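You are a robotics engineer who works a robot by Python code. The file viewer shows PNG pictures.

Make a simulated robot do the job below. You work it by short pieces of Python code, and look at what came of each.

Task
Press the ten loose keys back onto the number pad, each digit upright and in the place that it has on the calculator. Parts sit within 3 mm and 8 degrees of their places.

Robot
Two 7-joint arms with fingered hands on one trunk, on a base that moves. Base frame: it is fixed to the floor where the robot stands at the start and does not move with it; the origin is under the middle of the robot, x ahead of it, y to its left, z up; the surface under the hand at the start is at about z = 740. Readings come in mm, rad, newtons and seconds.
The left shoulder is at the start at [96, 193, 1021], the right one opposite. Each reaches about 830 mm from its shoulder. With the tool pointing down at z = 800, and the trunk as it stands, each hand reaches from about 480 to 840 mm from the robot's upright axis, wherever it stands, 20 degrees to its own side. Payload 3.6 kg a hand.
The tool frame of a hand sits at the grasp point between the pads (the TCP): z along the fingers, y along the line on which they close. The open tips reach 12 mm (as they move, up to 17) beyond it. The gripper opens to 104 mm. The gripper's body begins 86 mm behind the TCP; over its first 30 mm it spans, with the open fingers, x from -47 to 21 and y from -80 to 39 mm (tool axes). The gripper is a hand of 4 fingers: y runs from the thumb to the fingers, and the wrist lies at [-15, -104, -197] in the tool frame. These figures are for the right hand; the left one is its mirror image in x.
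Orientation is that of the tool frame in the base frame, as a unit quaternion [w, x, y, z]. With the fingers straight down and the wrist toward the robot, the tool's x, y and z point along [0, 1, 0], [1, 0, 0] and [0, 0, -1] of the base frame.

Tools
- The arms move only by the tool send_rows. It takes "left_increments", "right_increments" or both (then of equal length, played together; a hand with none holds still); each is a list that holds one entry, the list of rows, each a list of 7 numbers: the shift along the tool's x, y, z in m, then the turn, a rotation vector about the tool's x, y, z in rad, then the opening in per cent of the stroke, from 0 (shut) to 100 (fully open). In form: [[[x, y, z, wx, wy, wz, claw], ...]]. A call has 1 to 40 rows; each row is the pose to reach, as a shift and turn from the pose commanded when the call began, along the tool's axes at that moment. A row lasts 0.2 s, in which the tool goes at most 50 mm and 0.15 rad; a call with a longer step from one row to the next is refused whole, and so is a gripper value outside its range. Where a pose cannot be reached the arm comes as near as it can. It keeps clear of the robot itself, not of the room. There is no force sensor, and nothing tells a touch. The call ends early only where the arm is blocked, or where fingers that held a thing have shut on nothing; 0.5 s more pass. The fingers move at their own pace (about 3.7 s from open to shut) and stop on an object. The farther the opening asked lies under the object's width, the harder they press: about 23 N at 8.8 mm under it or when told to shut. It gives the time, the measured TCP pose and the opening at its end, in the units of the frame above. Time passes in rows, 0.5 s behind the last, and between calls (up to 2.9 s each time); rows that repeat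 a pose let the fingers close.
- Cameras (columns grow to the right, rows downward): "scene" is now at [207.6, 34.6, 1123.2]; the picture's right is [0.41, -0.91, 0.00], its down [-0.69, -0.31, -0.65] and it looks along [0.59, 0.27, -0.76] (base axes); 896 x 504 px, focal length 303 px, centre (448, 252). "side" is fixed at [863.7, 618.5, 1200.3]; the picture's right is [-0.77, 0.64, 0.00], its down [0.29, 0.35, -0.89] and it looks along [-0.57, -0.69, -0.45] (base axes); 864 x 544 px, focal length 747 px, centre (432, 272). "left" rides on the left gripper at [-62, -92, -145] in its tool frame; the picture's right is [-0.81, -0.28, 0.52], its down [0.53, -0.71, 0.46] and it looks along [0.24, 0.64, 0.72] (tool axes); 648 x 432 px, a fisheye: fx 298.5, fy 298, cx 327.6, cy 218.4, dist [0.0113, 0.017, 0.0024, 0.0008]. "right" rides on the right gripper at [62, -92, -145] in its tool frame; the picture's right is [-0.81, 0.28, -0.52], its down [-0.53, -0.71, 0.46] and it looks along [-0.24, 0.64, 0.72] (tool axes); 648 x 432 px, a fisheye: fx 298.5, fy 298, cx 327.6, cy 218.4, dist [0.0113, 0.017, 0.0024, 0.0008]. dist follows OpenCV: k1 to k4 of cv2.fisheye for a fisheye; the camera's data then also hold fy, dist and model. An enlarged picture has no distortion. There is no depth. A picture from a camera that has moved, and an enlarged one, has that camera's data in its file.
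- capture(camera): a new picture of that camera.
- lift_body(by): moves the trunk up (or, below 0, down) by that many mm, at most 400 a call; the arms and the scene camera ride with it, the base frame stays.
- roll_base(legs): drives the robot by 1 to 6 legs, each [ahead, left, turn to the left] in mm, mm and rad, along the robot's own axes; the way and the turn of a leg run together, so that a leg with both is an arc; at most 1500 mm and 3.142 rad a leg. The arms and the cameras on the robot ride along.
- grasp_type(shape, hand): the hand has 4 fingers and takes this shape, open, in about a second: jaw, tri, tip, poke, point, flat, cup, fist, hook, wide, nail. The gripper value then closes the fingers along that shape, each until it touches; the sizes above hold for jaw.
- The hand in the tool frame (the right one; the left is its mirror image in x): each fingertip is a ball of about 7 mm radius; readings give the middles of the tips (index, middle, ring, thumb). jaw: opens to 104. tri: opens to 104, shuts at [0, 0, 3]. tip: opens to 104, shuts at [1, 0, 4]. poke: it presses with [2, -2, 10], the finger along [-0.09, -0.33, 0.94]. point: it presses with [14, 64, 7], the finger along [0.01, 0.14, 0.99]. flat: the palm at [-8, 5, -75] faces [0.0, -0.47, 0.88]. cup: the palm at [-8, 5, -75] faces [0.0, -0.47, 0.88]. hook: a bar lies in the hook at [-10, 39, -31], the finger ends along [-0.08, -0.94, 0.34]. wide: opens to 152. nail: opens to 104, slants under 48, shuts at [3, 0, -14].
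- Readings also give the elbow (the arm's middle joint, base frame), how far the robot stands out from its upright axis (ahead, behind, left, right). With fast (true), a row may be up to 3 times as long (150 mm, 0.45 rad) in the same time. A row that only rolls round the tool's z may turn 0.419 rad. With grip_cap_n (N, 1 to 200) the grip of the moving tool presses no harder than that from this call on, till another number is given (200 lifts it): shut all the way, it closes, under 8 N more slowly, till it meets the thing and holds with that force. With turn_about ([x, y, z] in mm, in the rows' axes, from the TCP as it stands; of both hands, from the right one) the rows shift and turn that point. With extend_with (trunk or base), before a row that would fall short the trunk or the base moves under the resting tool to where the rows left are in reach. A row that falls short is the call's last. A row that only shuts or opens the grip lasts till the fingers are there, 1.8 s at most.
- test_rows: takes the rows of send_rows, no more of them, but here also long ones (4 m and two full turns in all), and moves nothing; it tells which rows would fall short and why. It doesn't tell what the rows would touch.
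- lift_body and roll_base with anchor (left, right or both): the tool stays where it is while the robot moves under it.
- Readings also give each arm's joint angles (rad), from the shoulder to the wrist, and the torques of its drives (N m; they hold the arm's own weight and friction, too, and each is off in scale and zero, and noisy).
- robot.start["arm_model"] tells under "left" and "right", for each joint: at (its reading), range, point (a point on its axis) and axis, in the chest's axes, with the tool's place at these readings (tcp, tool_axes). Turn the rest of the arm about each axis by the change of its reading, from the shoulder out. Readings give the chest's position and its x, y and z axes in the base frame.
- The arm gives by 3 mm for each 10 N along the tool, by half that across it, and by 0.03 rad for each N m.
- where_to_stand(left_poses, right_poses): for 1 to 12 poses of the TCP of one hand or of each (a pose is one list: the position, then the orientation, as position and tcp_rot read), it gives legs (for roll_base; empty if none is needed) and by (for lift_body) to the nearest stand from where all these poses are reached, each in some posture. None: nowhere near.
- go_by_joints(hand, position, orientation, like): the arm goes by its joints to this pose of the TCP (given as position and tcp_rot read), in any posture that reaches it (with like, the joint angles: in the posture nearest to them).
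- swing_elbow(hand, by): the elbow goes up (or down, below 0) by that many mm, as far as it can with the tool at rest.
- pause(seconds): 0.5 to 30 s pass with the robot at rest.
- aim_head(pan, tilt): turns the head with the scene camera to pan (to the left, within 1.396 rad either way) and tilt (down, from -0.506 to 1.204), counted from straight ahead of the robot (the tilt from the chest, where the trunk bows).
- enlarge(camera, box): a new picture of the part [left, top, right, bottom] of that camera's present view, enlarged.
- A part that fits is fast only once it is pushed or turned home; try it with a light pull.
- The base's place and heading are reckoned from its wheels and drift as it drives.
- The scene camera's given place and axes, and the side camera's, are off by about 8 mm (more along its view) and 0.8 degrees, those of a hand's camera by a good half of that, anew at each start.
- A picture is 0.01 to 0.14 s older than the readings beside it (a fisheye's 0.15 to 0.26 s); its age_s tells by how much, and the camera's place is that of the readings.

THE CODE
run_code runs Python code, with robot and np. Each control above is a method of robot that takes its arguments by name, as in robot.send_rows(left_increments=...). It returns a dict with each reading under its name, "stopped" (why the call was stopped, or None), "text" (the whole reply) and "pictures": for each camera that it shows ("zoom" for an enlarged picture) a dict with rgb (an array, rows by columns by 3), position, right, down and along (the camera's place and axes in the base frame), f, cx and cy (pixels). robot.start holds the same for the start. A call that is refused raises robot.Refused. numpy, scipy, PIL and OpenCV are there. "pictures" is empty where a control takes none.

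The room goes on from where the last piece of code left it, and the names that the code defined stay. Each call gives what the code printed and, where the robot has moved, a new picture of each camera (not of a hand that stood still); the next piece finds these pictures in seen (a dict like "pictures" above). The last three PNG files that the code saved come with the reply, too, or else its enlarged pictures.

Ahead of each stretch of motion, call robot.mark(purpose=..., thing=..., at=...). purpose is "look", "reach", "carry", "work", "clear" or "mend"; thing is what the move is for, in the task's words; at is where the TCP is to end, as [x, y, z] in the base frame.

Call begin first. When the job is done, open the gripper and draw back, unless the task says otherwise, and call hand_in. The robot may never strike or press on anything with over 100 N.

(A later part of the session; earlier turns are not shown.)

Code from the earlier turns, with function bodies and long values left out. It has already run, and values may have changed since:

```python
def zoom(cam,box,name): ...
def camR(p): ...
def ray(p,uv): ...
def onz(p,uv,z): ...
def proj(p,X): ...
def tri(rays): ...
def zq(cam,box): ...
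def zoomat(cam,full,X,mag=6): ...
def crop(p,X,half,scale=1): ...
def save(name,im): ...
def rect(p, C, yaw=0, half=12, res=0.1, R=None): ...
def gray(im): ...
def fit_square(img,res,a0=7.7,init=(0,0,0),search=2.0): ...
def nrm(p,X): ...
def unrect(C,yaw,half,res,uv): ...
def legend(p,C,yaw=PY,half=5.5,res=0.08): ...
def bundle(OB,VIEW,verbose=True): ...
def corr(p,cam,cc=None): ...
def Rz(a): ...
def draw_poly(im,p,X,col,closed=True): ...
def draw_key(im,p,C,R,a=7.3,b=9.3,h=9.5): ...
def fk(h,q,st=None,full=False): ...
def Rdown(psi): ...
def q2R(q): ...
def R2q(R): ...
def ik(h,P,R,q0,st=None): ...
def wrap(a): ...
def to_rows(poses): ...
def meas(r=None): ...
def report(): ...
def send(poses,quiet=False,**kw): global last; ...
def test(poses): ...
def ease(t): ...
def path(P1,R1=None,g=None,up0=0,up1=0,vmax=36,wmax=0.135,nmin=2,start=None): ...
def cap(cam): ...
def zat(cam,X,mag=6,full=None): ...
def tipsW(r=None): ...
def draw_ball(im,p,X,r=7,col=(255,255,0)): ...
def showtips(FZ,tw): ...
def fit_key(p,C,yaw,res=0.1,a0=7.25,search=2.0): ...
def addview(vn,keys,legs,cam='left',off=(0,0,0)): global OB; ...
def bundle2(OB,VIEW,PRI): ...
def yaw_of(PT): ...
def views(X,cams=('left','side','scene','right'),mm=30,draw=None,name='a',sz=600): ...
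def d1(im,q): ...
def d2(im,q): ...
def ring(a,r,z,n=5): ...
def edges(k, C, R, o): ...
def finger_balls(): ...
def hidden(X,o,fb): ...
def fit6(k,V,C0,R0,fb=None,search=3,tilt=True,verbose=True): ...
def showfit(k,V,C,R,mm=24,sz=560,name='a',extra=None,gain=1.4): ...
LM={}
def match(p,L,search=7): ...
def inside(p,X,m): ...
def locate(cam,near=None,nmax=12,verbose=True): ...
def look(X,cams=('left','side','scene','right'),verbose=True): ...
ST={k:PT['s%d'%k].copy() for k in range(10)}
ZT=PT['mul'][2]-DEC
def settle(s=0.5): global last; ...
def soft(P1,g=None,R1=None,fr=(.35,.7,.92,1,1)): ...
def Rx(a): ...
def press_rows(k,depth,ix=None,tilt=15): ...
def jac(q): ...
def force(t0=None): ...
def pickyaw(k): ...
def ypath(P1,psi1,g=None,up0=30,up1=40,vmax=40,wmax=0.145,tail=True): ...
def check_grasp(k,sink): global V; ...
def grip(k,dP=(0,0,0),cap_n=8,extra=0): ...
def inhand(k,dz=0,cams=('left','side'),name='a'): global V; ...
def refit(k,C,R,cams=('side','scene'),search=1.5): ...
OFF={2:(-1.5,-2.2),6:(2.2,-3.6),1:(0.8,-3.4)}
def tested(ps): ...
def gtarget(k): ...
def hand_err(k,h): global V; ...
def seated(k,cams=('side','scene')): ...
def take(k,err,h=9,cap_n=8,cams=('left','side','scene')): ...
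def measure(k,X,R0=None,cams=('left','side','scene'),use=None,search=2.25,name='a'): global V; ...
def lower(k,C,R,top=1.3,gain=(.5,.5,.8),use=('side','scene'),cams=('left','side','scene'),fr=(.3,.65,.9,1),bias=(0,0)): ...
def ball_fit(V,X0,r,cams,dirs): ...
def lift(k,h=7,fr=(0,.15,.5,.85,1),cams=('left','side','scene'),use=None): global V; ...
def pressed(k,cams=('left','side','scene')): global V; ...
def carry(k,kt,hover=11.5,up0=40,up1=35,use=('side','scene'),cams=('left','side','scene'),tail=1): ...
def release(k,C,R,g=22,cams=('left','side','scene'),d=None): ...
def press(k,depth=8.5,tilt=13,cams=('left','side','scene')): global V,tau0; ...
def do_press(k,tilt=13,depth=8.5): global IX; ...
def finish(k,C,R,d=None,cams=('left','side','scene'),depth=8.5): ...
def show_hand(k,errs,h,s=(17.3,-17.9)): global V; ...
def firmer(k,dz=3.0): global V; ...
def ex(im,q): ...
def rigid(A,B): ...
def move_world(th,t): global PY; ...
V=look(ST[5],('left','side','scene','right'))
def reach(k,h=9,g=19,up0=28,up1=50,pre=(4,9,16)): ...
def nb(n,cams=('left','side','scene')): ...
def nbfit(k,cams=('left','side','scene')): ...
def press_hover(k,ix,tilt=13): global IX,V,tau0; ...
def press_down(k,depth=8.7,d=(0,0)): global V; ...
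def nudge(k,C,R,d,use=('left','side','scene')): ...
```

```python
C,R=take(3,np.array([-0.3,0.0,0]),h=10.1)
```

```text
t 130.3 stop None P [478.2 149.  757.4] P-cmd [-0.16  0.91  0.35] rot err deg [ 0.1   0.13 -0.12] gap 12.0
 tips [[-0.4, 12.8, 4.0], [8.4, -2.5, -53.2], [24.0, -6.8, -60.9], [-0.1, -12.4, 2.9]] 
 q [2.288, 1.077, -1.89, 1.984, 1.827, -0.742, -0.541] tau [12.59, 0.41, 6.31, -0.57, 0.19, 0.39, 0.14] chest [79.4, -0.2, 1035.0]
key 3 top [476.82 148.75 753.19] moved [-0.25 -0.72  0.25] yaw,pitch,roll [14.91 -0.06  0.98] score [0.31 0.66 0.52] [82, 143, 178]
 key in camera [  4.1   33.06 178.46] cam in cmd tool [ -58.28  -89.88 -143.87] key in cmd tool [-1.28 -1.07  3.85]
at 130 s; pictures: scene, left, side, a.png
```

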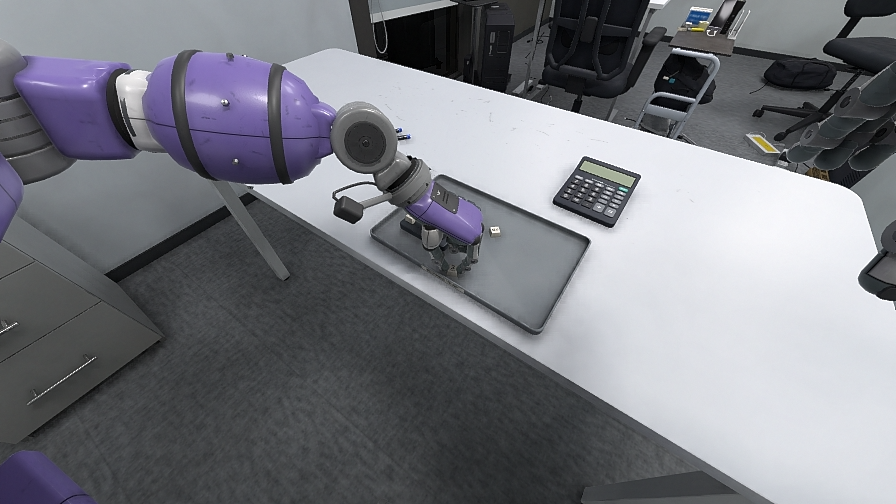

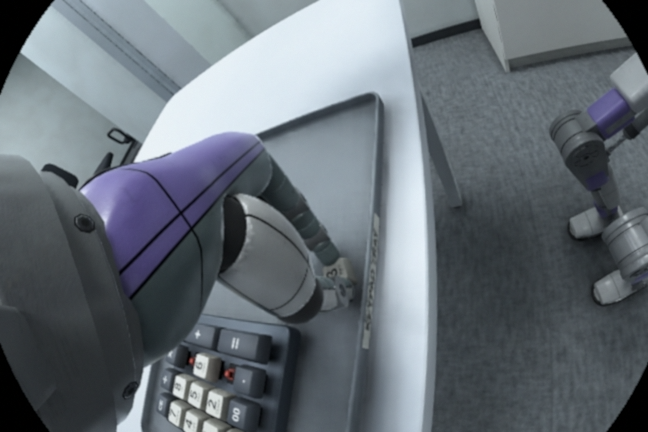

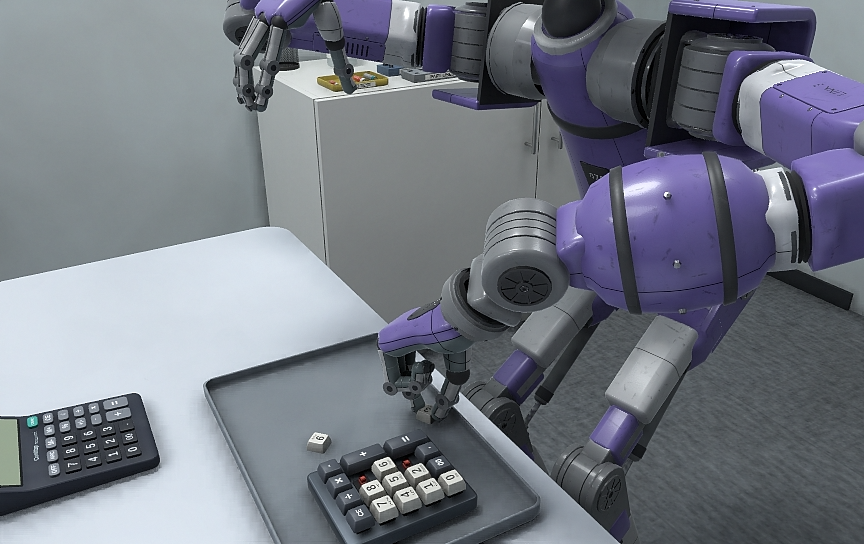

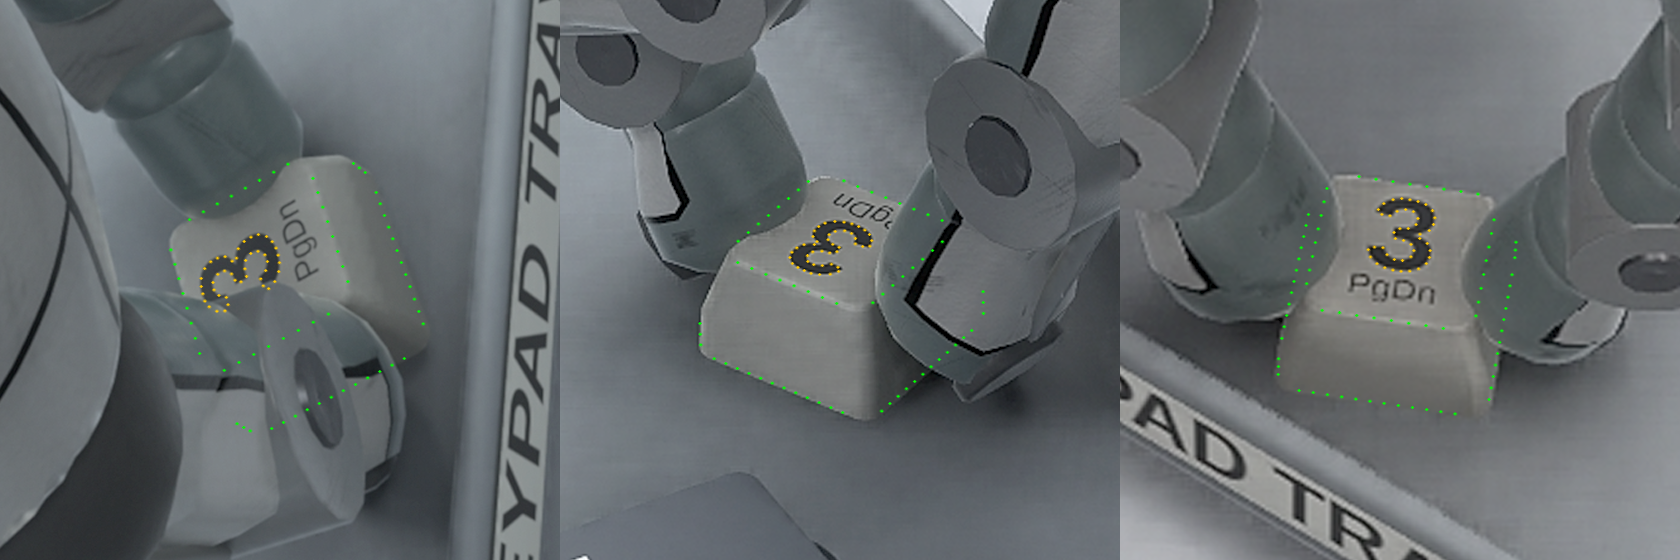

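```python
C,R=carry(3,np.array([-1.2,-0.6,4.6]),hover=14,up0=45,up1=35,tail=2,use=('side','scene'))
```

```text
rows 15 kt [-1.2 -0.6  4.6]
t 133.4 stop None P [552.  208.7 790.5] P-cmd [-0.16  1.1  -0.82] rot err deg [0.36 0.19 0.04] gap 12.1
 tips [[-0.3, 11.3, 3.7], [7.6, -2.3, -58.9], [25.1, -3.6, -65.5], [0.3, -13.3, 2.4]] 
 q [2.227, 0.867, -1.703, 1.347, 2.244, -1.312, -1.414] tau [16.83, 0.9, 6.23, -0.75, 0.53, 0.06, 0.22] chest [79.9, 0.9, 1034.8]
fk-cmd [0.01 1.05 0.73]
key 3 top [551.07 208.89 786.82] moved [-0.03  0.46  0.1 ] yaw,pitch,roll [-12.46  -0.79   1.24] score [0.87 0.59] [62, 146]
 foot - stem [ 0.14  0.63 10.81] top over seated 14.1 yaw err -1.2 key in cmd tool [-1.32 -1.04  4.5 ]
 key in camera [  4.65  33.41 178.24] cam in cmd tool [ -57.81  -88.98 -143.77]
at 133 s; pictures: scene, left, side, a.png
```

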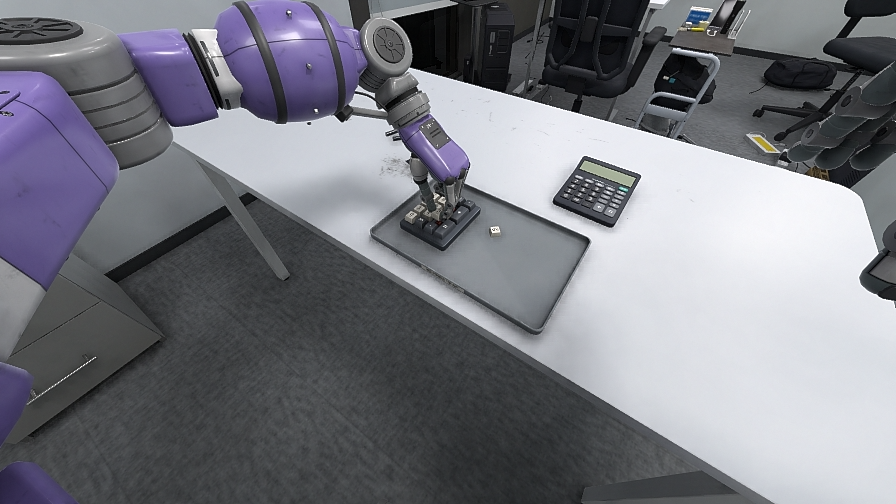

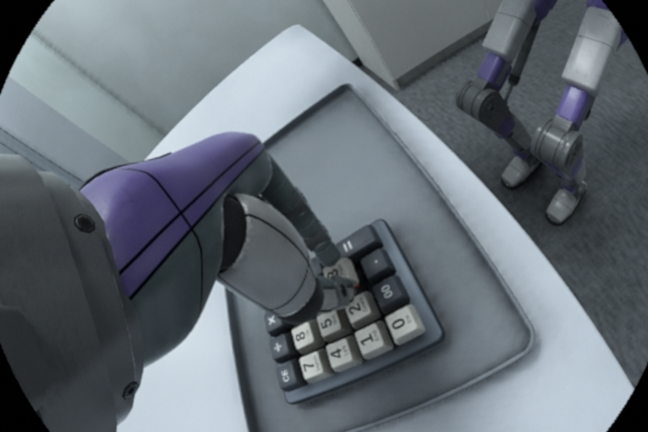

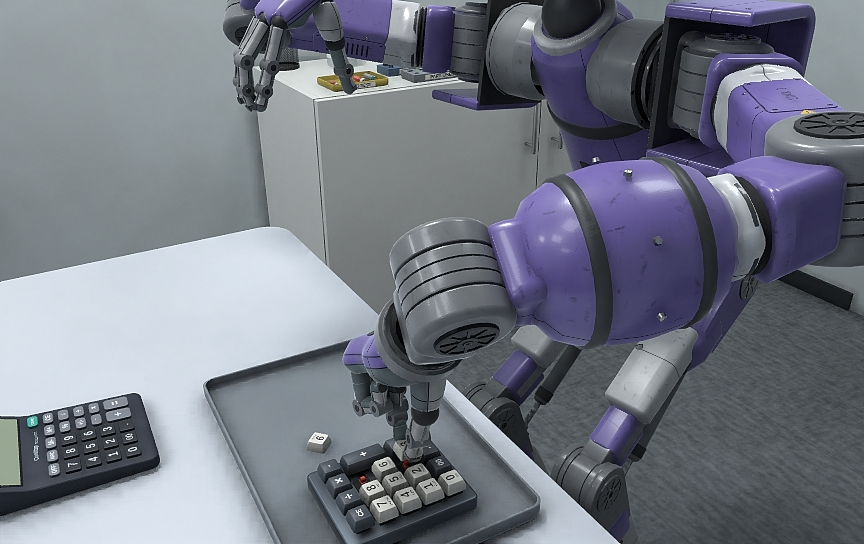

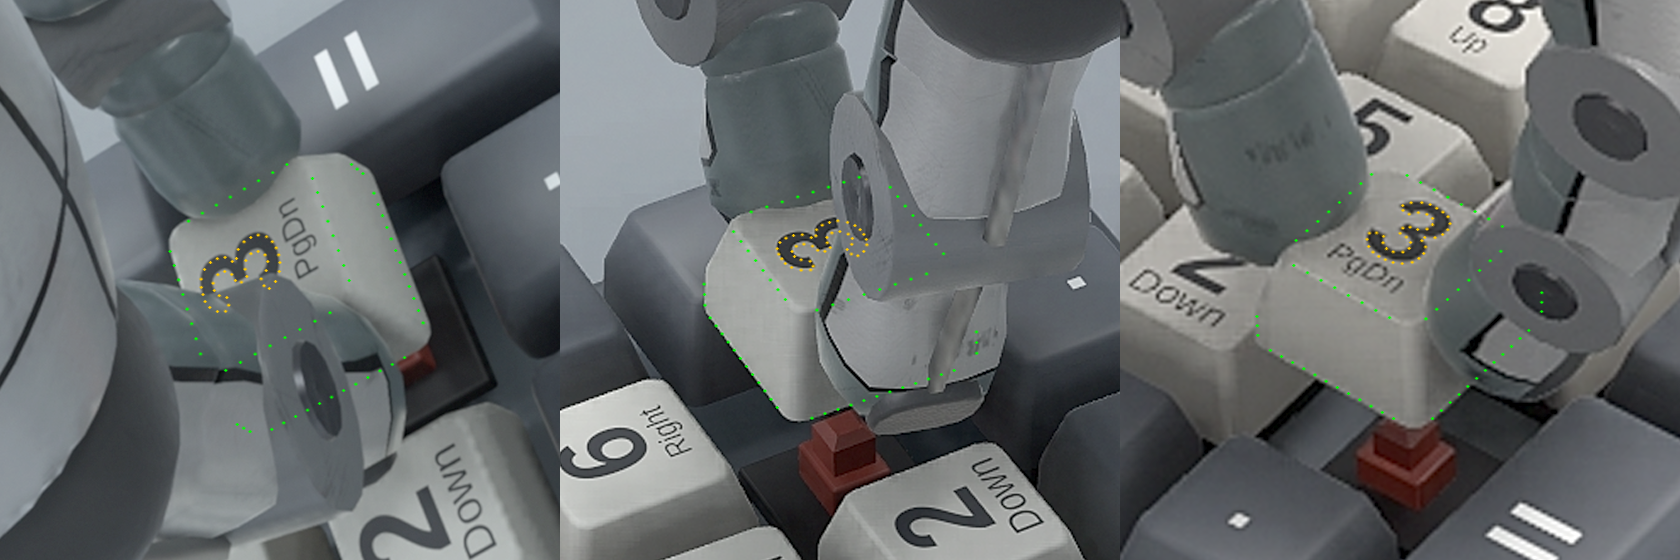

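```python
C,R=lower(3,C,R,top=8.8,gain=(0,0,0),bias=(-0.17,0.14),fr=(.5,.9,1,1,1),use=('left','side','scene'))
C3,R3=fit6(3,{c:V[c] for c in('side','scene')},C,R,finger_balls(),search=0); print(C3+R3@[0,0,-9.5]-ST[3],'cam over keys',V['left']['position'][2]-ZT); nb('eq'); nbfit(2)
```

```text
t 134.5 stop None P [551.9 206.8 786.3] P-cmd [ 0.01 -0.35  0.28] rot err deg [0.35 0.08 0.04] gap 12.1
 tips [[-0.3, 11.3, 3.7], [7.6, -2.3, -58.9], [25.1, -3.6, -65.5], [0.3, -13.3, 2.4]] 
 q [2.218, 0.867, -1.703, 1.347, 2.241, -1.304, -1.415] tau [16.64, 0.3, 6.49, -0.83, 0.61, -0.02, 0.19] chest [79.9, 0.9, 1034.8]
key 3 top [550.71 208.57 782.1 ] moved [-0.09  0.14  0.58] yaw,pitch,roll [-12.42   1.09   0.4 ] score [0.61 0.79 0.61] [85, 54, 164]
 foot - stem [-0.56  0.25  6.08] top over seated 9.38 yaw err -1.1 key in cmd tool [-1.44 -1.16  3.92]
 key in camera [  4.69  33.38 178.35] cam in cmd tool [ -58.24  -88.95 -144.45]
key 3 top [550.7  208.65 782.12] moved [-0.    0.08  0.02] yaw,pitch,roll [-12.37  -0.38   1.39] score [0.87 0.64] [54, 162]
[-0.29  0.44  6.1 ] cam over keys 157.74684654158887
  eq left dz 0.04 0.98
  eq scene dz -0.03 0.97
neighbour 2 [-0.4  0.2  0. ]
at 135 s; pictures: scene, left, side, a.png
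```

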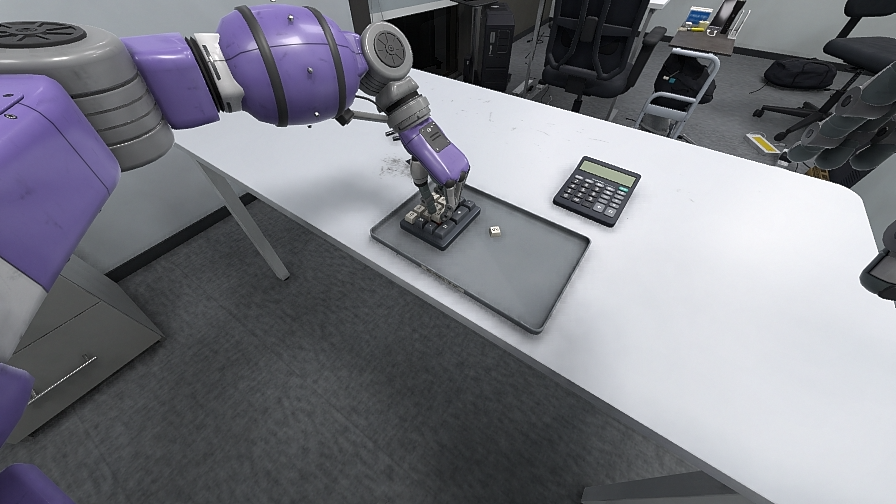

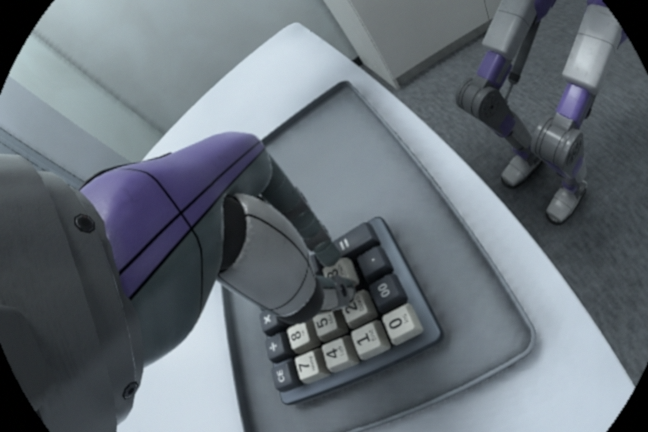

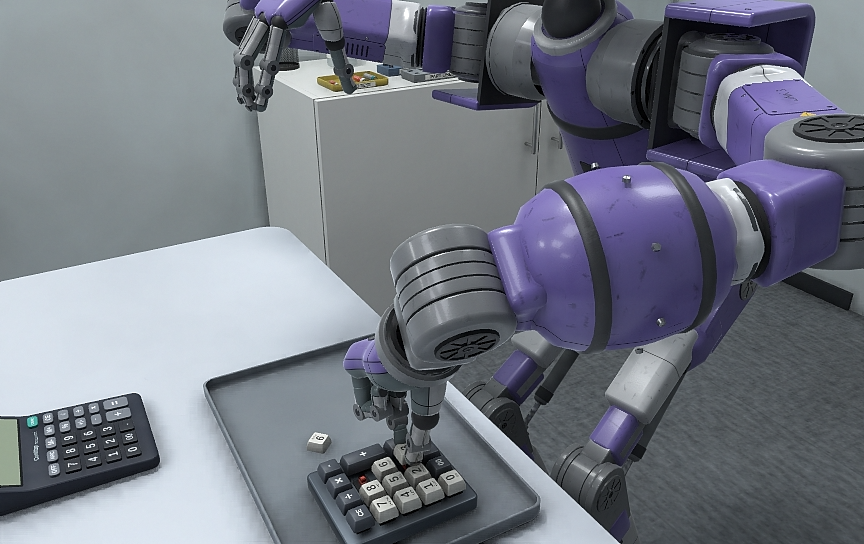

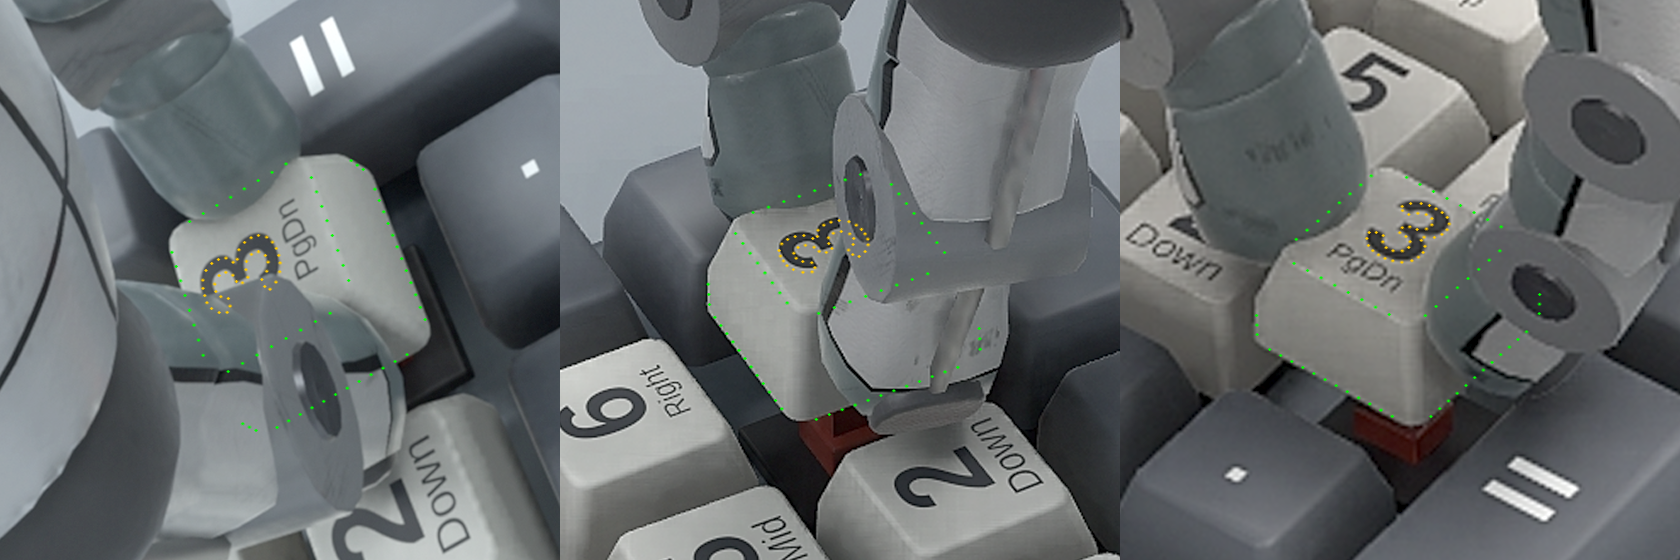

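```python
C,R=measure(3,C,R,search=.75,use=('left','side','scene'))
```

```text
key 3 top [550.72 208.56 782.1 ] moved [ 0.01 -0.02  0.  ] yaw,pitch,roll [-12.34   1.27   0.71] score [0.62 0.78 0.6 ] [85, 54, 163]
 foot - stem [-0.57  0.29  6.09] top over seated 9.38 yaw err -1.1 key in cmd tool [-1.43 -1.15  3.91]
 key in camera [  4.68  33.39 178.33] cam in cmd tool [ -58.18  -88.84 -144.5 ]
at 135 s; pictures: a.png
```

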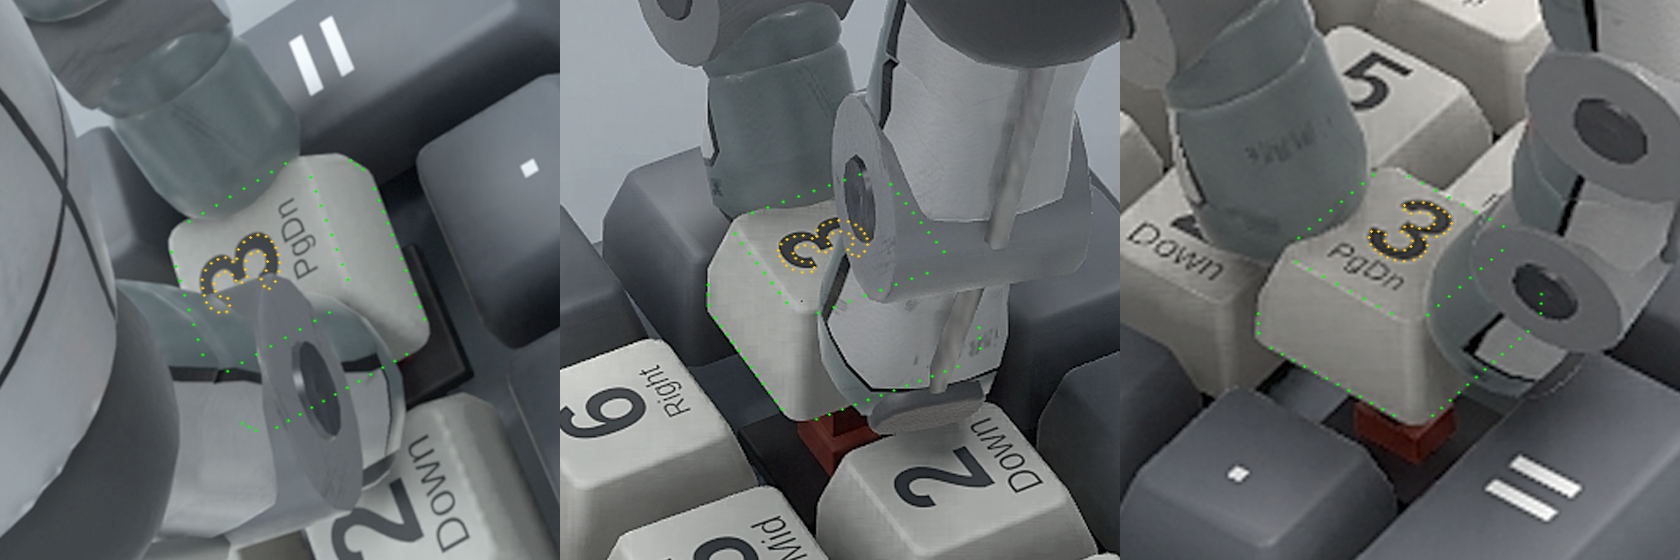

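```python
C,R=nudge(3,C,R,[0.35,-0.2,-0.9]); print(V['left']['position'][2]-ZT); nbfit(2)
```

```text
t 135.7 stop None P [552.  206.3 784.6] P-cmd [-0.24 -0.65 -0.52] rot err deg [-0.25 -0.21 -0.07] gap 12.1
 tips [[-0.3, 11.3, 3.7], [7.6, -2.3, -58.9], [25.1, -3.6, -65.5], [0.3, -13.3, 2.4]] 
 q [2.211, 0.869, -1.698, 1.347, 2.243, -1.299, -1.422] tau [15.83, 0.83, 6.34, -0.81, 0.6, 0.01, 0.19] chest [79.9, 0.9, 1034.8]
key 3 top [551.11 207.44 780.89] moved [ 0.05 -0.92 -0.31] yaw,pitch,roll [-12.41   0.28   0.32] score [0.58 0.82 0.62] [82, 56, 153]
 foot - stem [-0.03 -0.93  4.87] top over seated 8.17 yaw err -1.1 key in cmd tool [-1.2  -0.26  4.23]
 key in camera [  4.67  33.28 178.38] cam in cmd tool [ -58.7   -88.99 -143.32]
 side+scene only: top [ 0.03 -0.93 14.42] foot [ 0.18 -0.8   4.92]
155.71619517815827
neighbour 2 [-0.39  0.16  0.03]
at 136 s; pictures: scene, side, a.png
```

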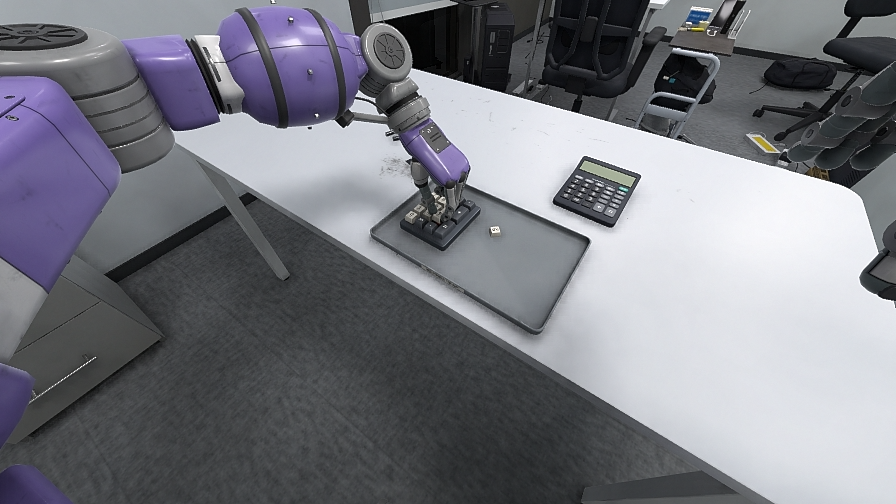

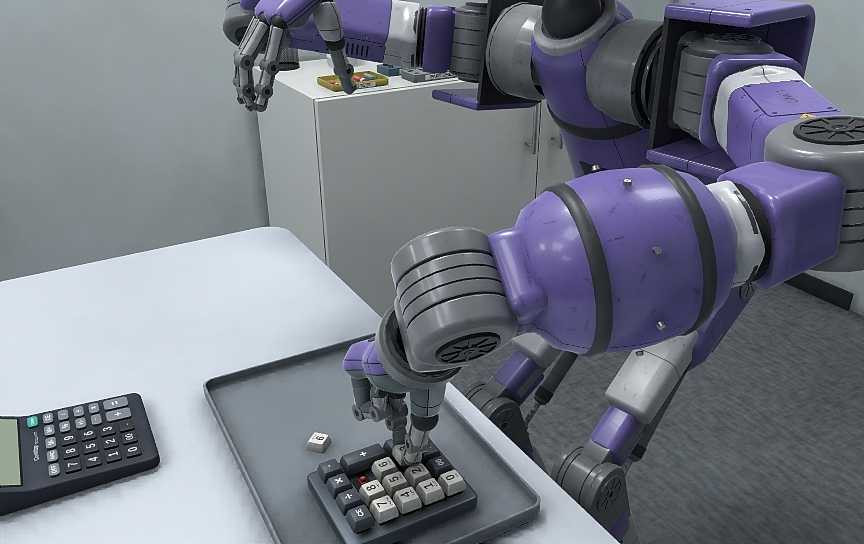

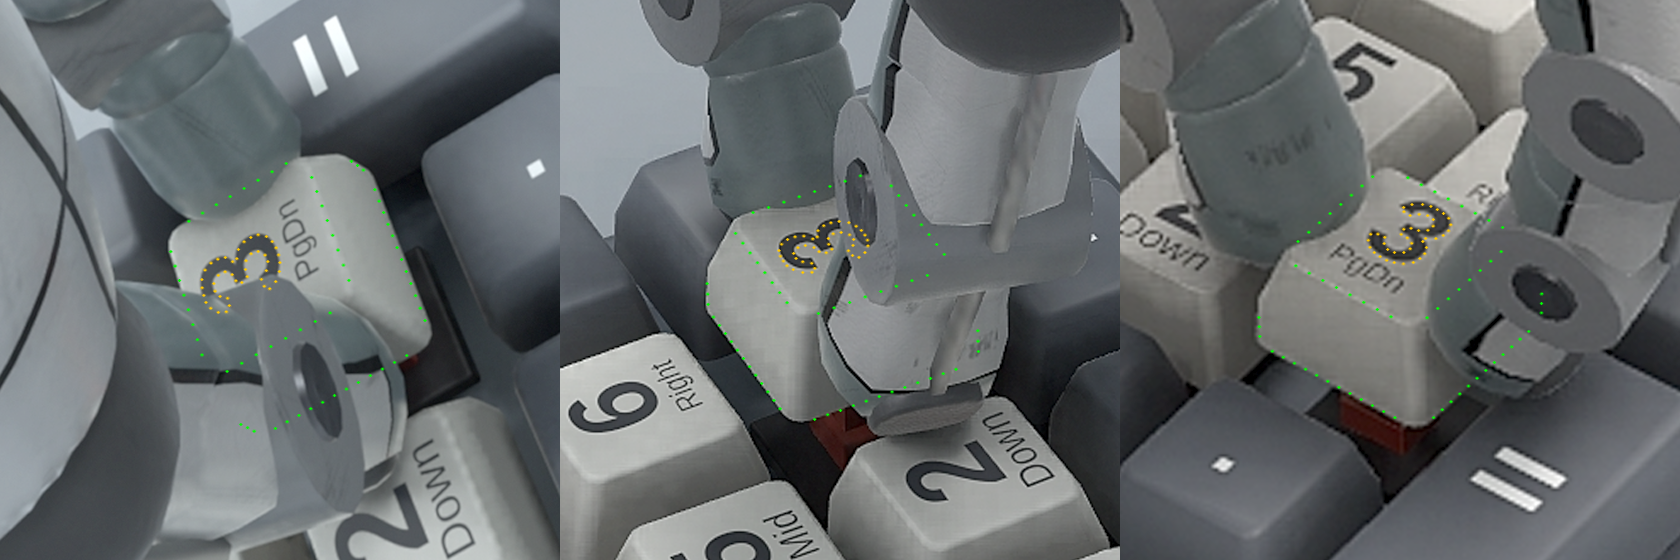

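```python
C,R=nudge(3,C,R,[-0.1,0.8,0.2]); print(V['left']['position'][2]-ZT); nbfit(2)
```

```text
t 136.5 stop None P [552.  207.1 785.9] P-cmd [-0.14 -0.65  0.58] rot err deg [-0.24 -0.09 -0.07] gap 12.1
 tips [[-0.3, 11.3, 3.7], [7.6, -2.3, -58.9], [25.1, -3.6, -65.5], [0.3, -13.3, 2.4]] 
 q [2.211, 0.871, -1.698, 1.349, 2.243, -1.3, -1.422] tau [16.46, 0.29, 6.57, -0.9, 0.61, 0.01, 0.15] chest [79.9, 0.9, 1034.8]
key 3 top [550.69 208.39 780.91] moved [-0.32  0.15 -0.18] yaw,pitch,roll [-12.34   0.7    0.12] score [0.6  0.77 0.61] [88, 56, 160]
 foot - stem [-0.52  0.    4.89] top over seated 8.19 yaw err -1.1 key in cmd tool [-1.55 -0.34  4.41]
 key in camera [  4.72  33.36 178.32] cam in cmd tool [ -58.96  -88.57 -143.41]
 side+scene only: top [-0.42  0.05 14.4 ] foot [-0.24  0.16  4.9 ]
156.0124473538574
neighbour 2 [-0.4   0.19  0.03]
at 137 s; pictures: scene, side, a.png
```

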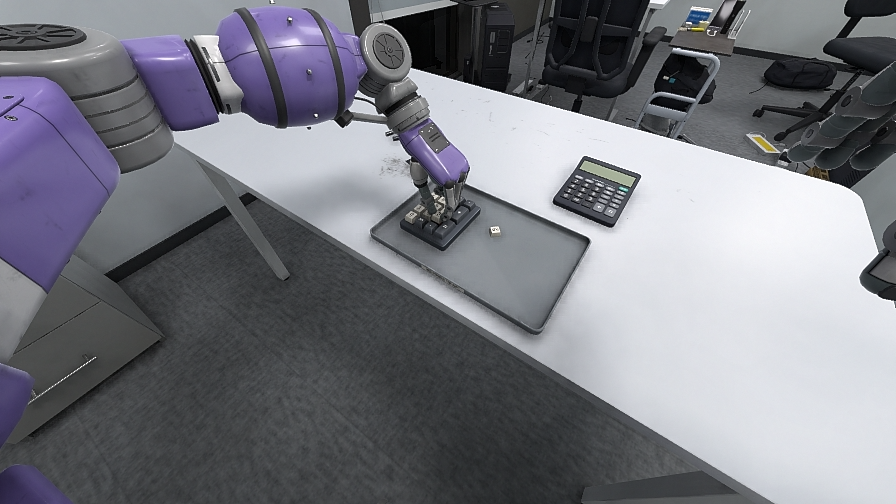

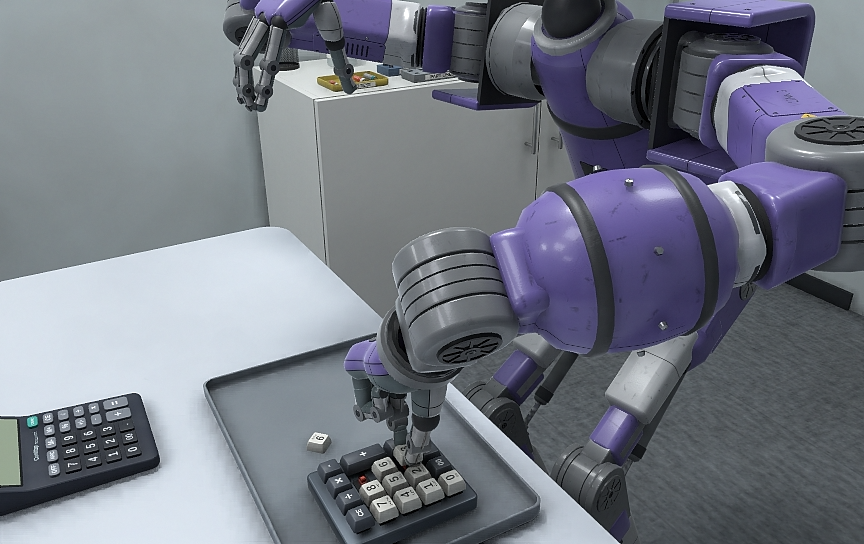

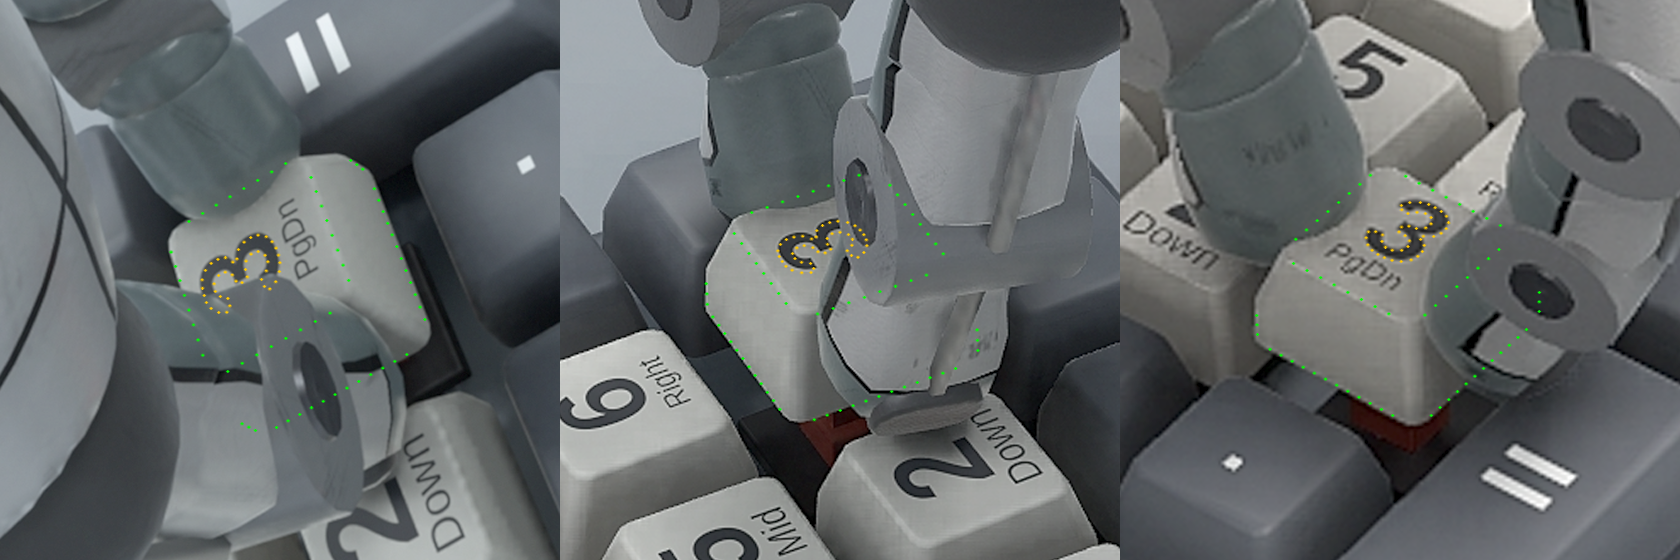

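```python
C,R=release(3,C,R,22); print(V['left']['position'][2]-ZT); print(list(LM.keys()))
for n in LM:
    if n in ('eq','equal','='): nb(n)
```

```text
t 137.7 stop None P [552.1 207.  786. ] P-cmd [-0.04 -0.75  0.68] rot err deg [-0.24 -0.09 -0.07] gap 20.3
 tips [[-1.0, 15.9, 4.6], [7.6, -2.3, -58.9], [25.1, -3.6, -65.5], [0.0, -17.4, 2.5]] 
 q [2.211, 0.871, -1.698, 1.349, 2.243, -1.3, -1.422] tau [16.09, 0.54, 6.42, -0.89, 0.59, 0.01, 0.21] chest [79.9, 0.9, 1034.8]
key 3 top [550.91 208.69 773.84] moved [-0.2   0.27 -0.08] yaw,pitch,roll [-10.54  -0.72   0.28] score [0.66 0.64 0.57] [141, 109, 196]
 foot - stem [-0.07  0.29 -2.17] top over seated 1.12 yaw err 0.8 key in cmd tool [-1.4  -0.68 11.47]
 key in camera [  8.47  36.94 183.36] cam in cmd tool [ -58.8   -88.55 -143.58]
156.17716644589416
[0, 1, 2, 3, 4, 5, 6, 7, 8, 9, 'CE', 'div', 'mul', 'plus', 'eq', '00', 'dot', 'min', 'd0', 'd2', 'd5', 'd6', 'd8']
  eq left dz 0.08 0.93
  eq scene dz -0.01 0.96
at 138 s; pictures: scene, left, side, a.png
```

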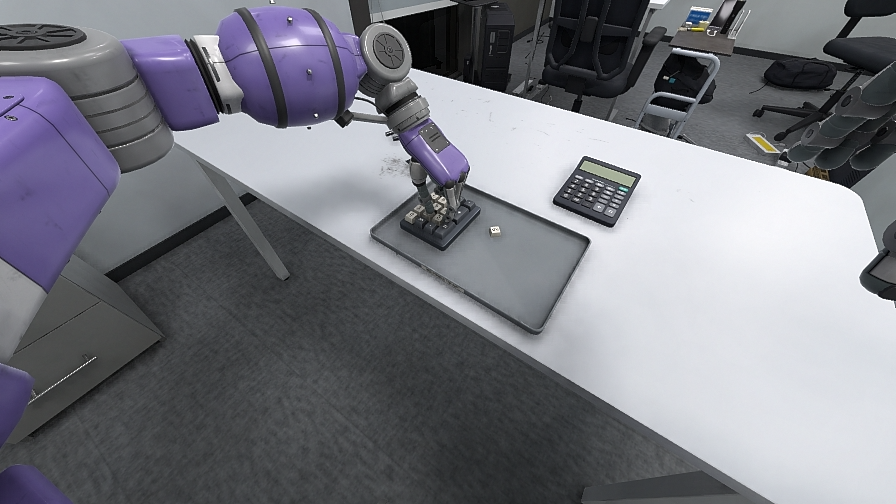

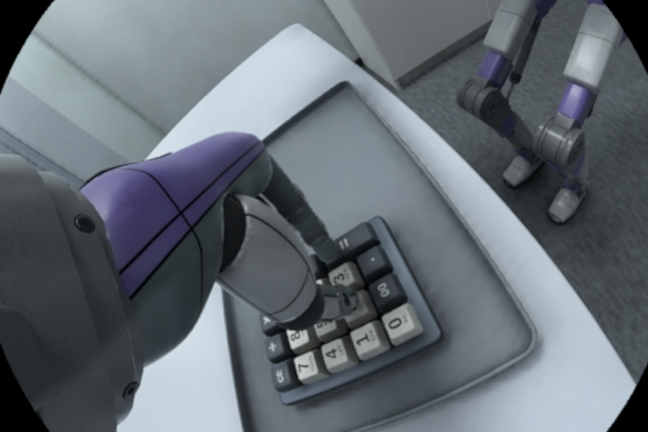

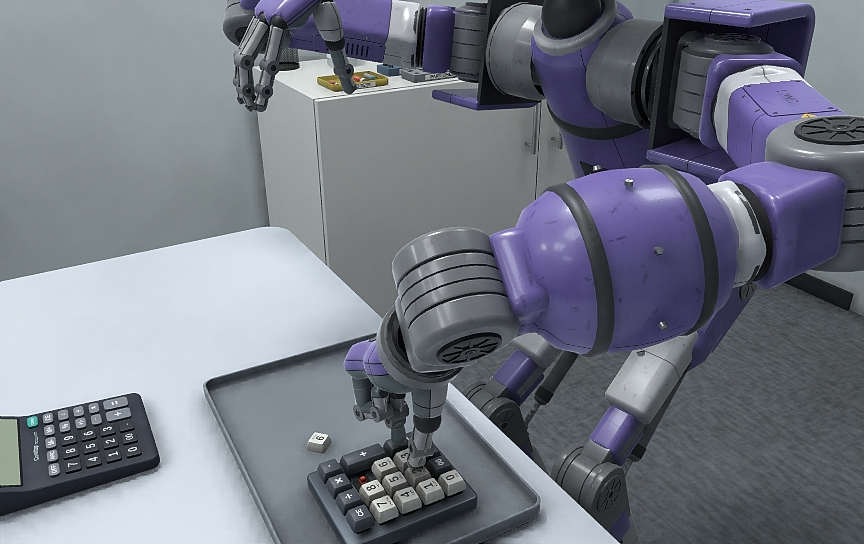

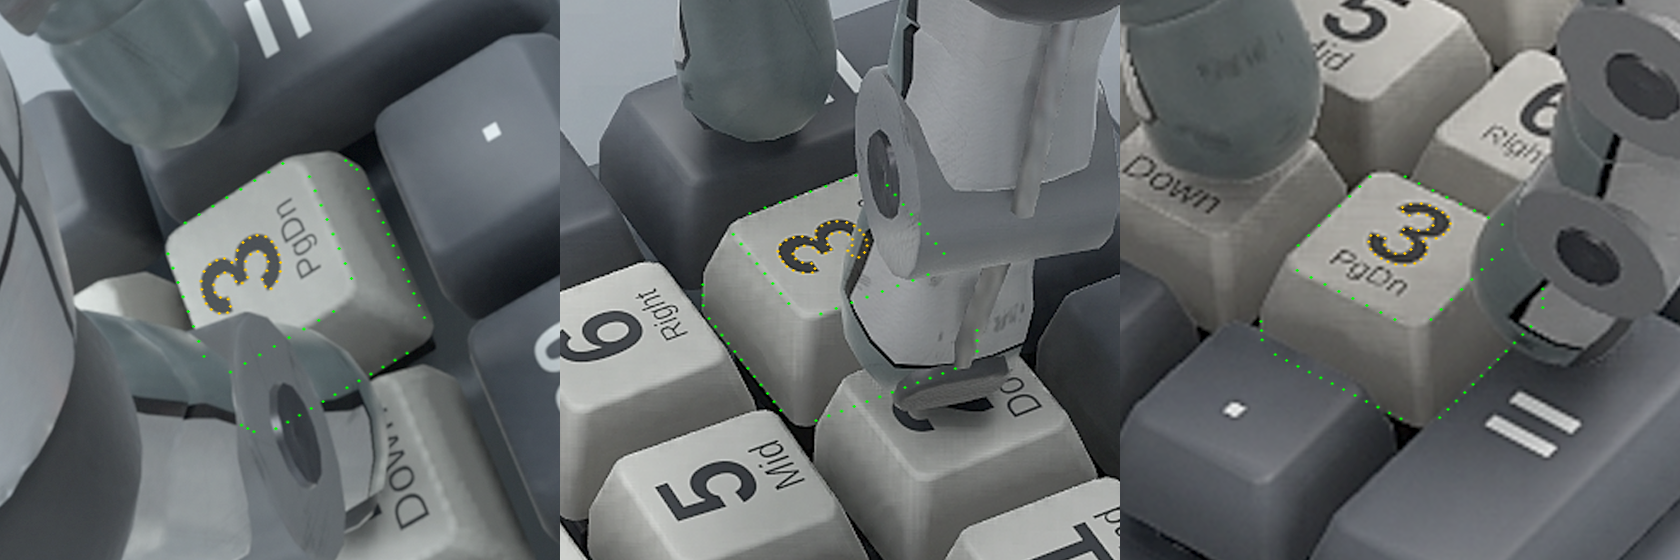

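```python
press_hover(3,[-0.5,18.0,4.3])
```

```text
t 139.0 stop None P [555.3 224.3 791.3] P-cmd [ 0.46 -0.28  0.54] rot err deg [0.16 0.1  0.1 ] gap 23.2
 tips [[0.0, 18.5, 4.0], [8.7, -4.6, -49.4], [24.7, -6.5, -55.4], [-0.2, -19.0, 2.1]] 
 q [2.339, 0.843, -1.806, 1.429, 2.075, -1.304, -1.276] tau [16.27, -0.46, 6.57, -1.46, 0.46, -0.01, 0.15] chest [80.6, 0.6, 1030.8]
at 139 s; pictures: scene, left, side, a.png
```

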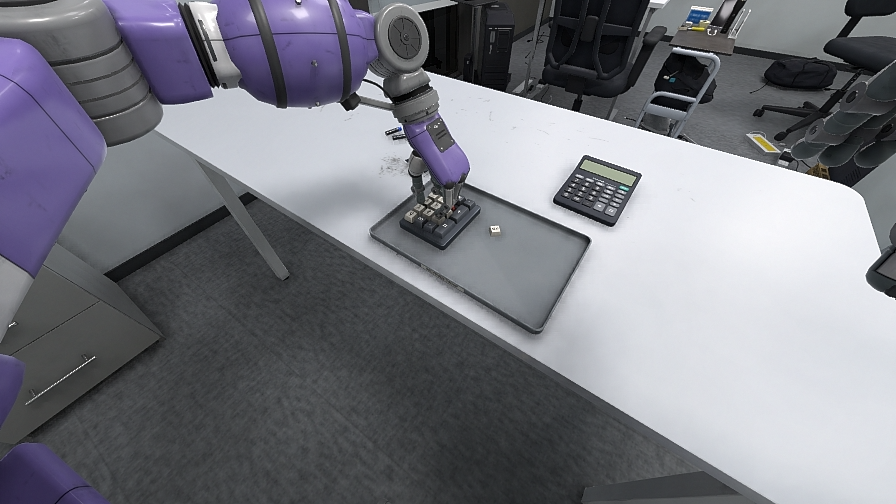

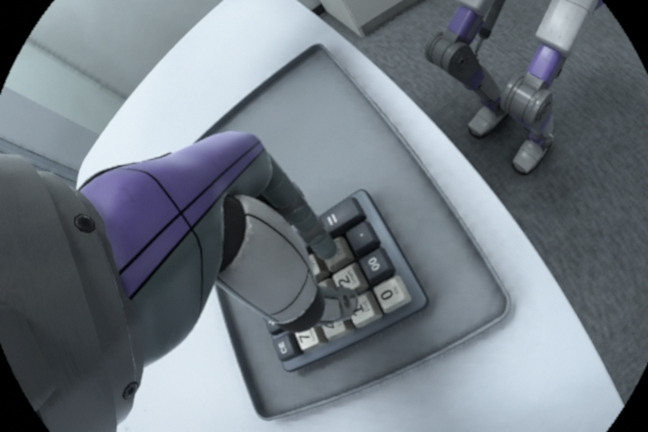

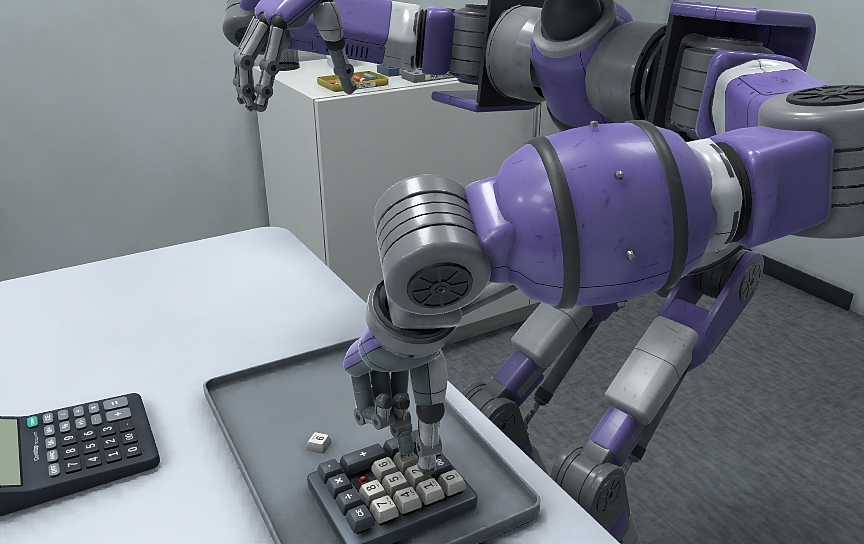

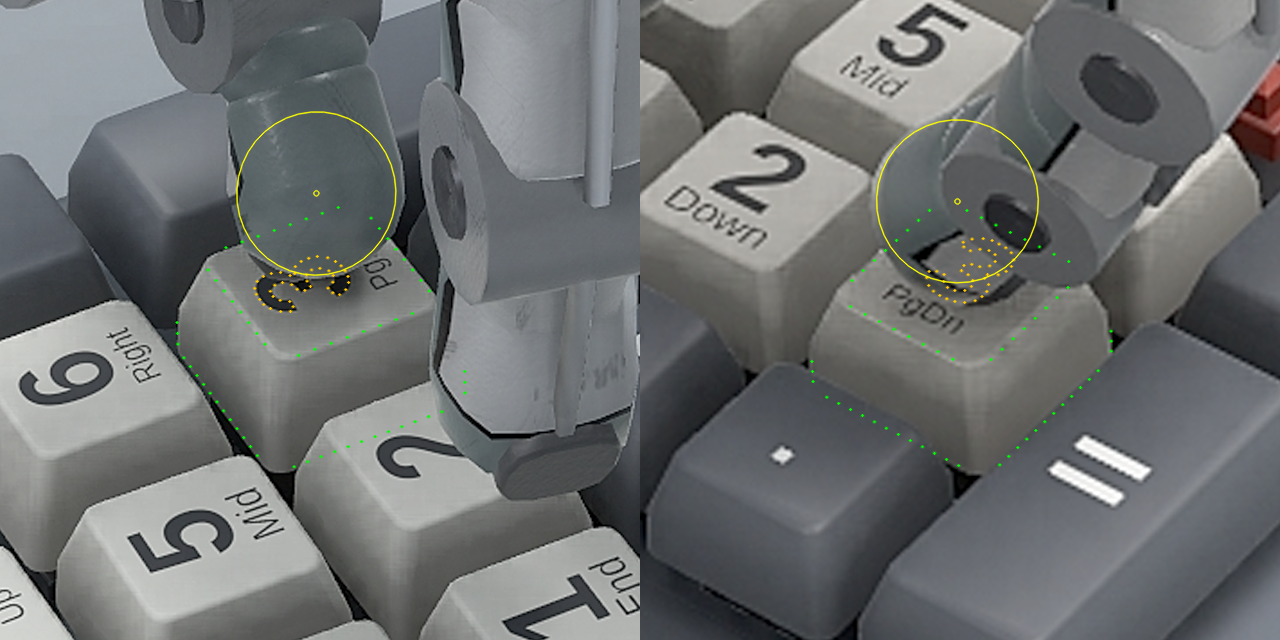

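```python
press_down(3,depth=8.5,d=(0,0))
```

```text
t 140.3 stop None P [554.6 220.9 786.5] P-cmd [-0.24 -3.68  6.74] rot err deg [-0.54 -0.04 -0.04] gap 22.0
 tips [[-0.1, 16.5, 3.0], [9.1, -4.1, -47.0], [24.7, -6.5, -55.4], [-0.2, -19.0, 2.1]] 
 q [2.321, 0.843, -1.798, 1.428, 2.075, -1.292, -1.283] tau [10.89, 1.26, 2.53, -1.7, -1.02, -0.31, 0.07] chest [80.5, -1.0, 1032.2]
force [ -0.24   3.38 -11.27]
at 140 s; pictures: scene, left, side, a.png
```

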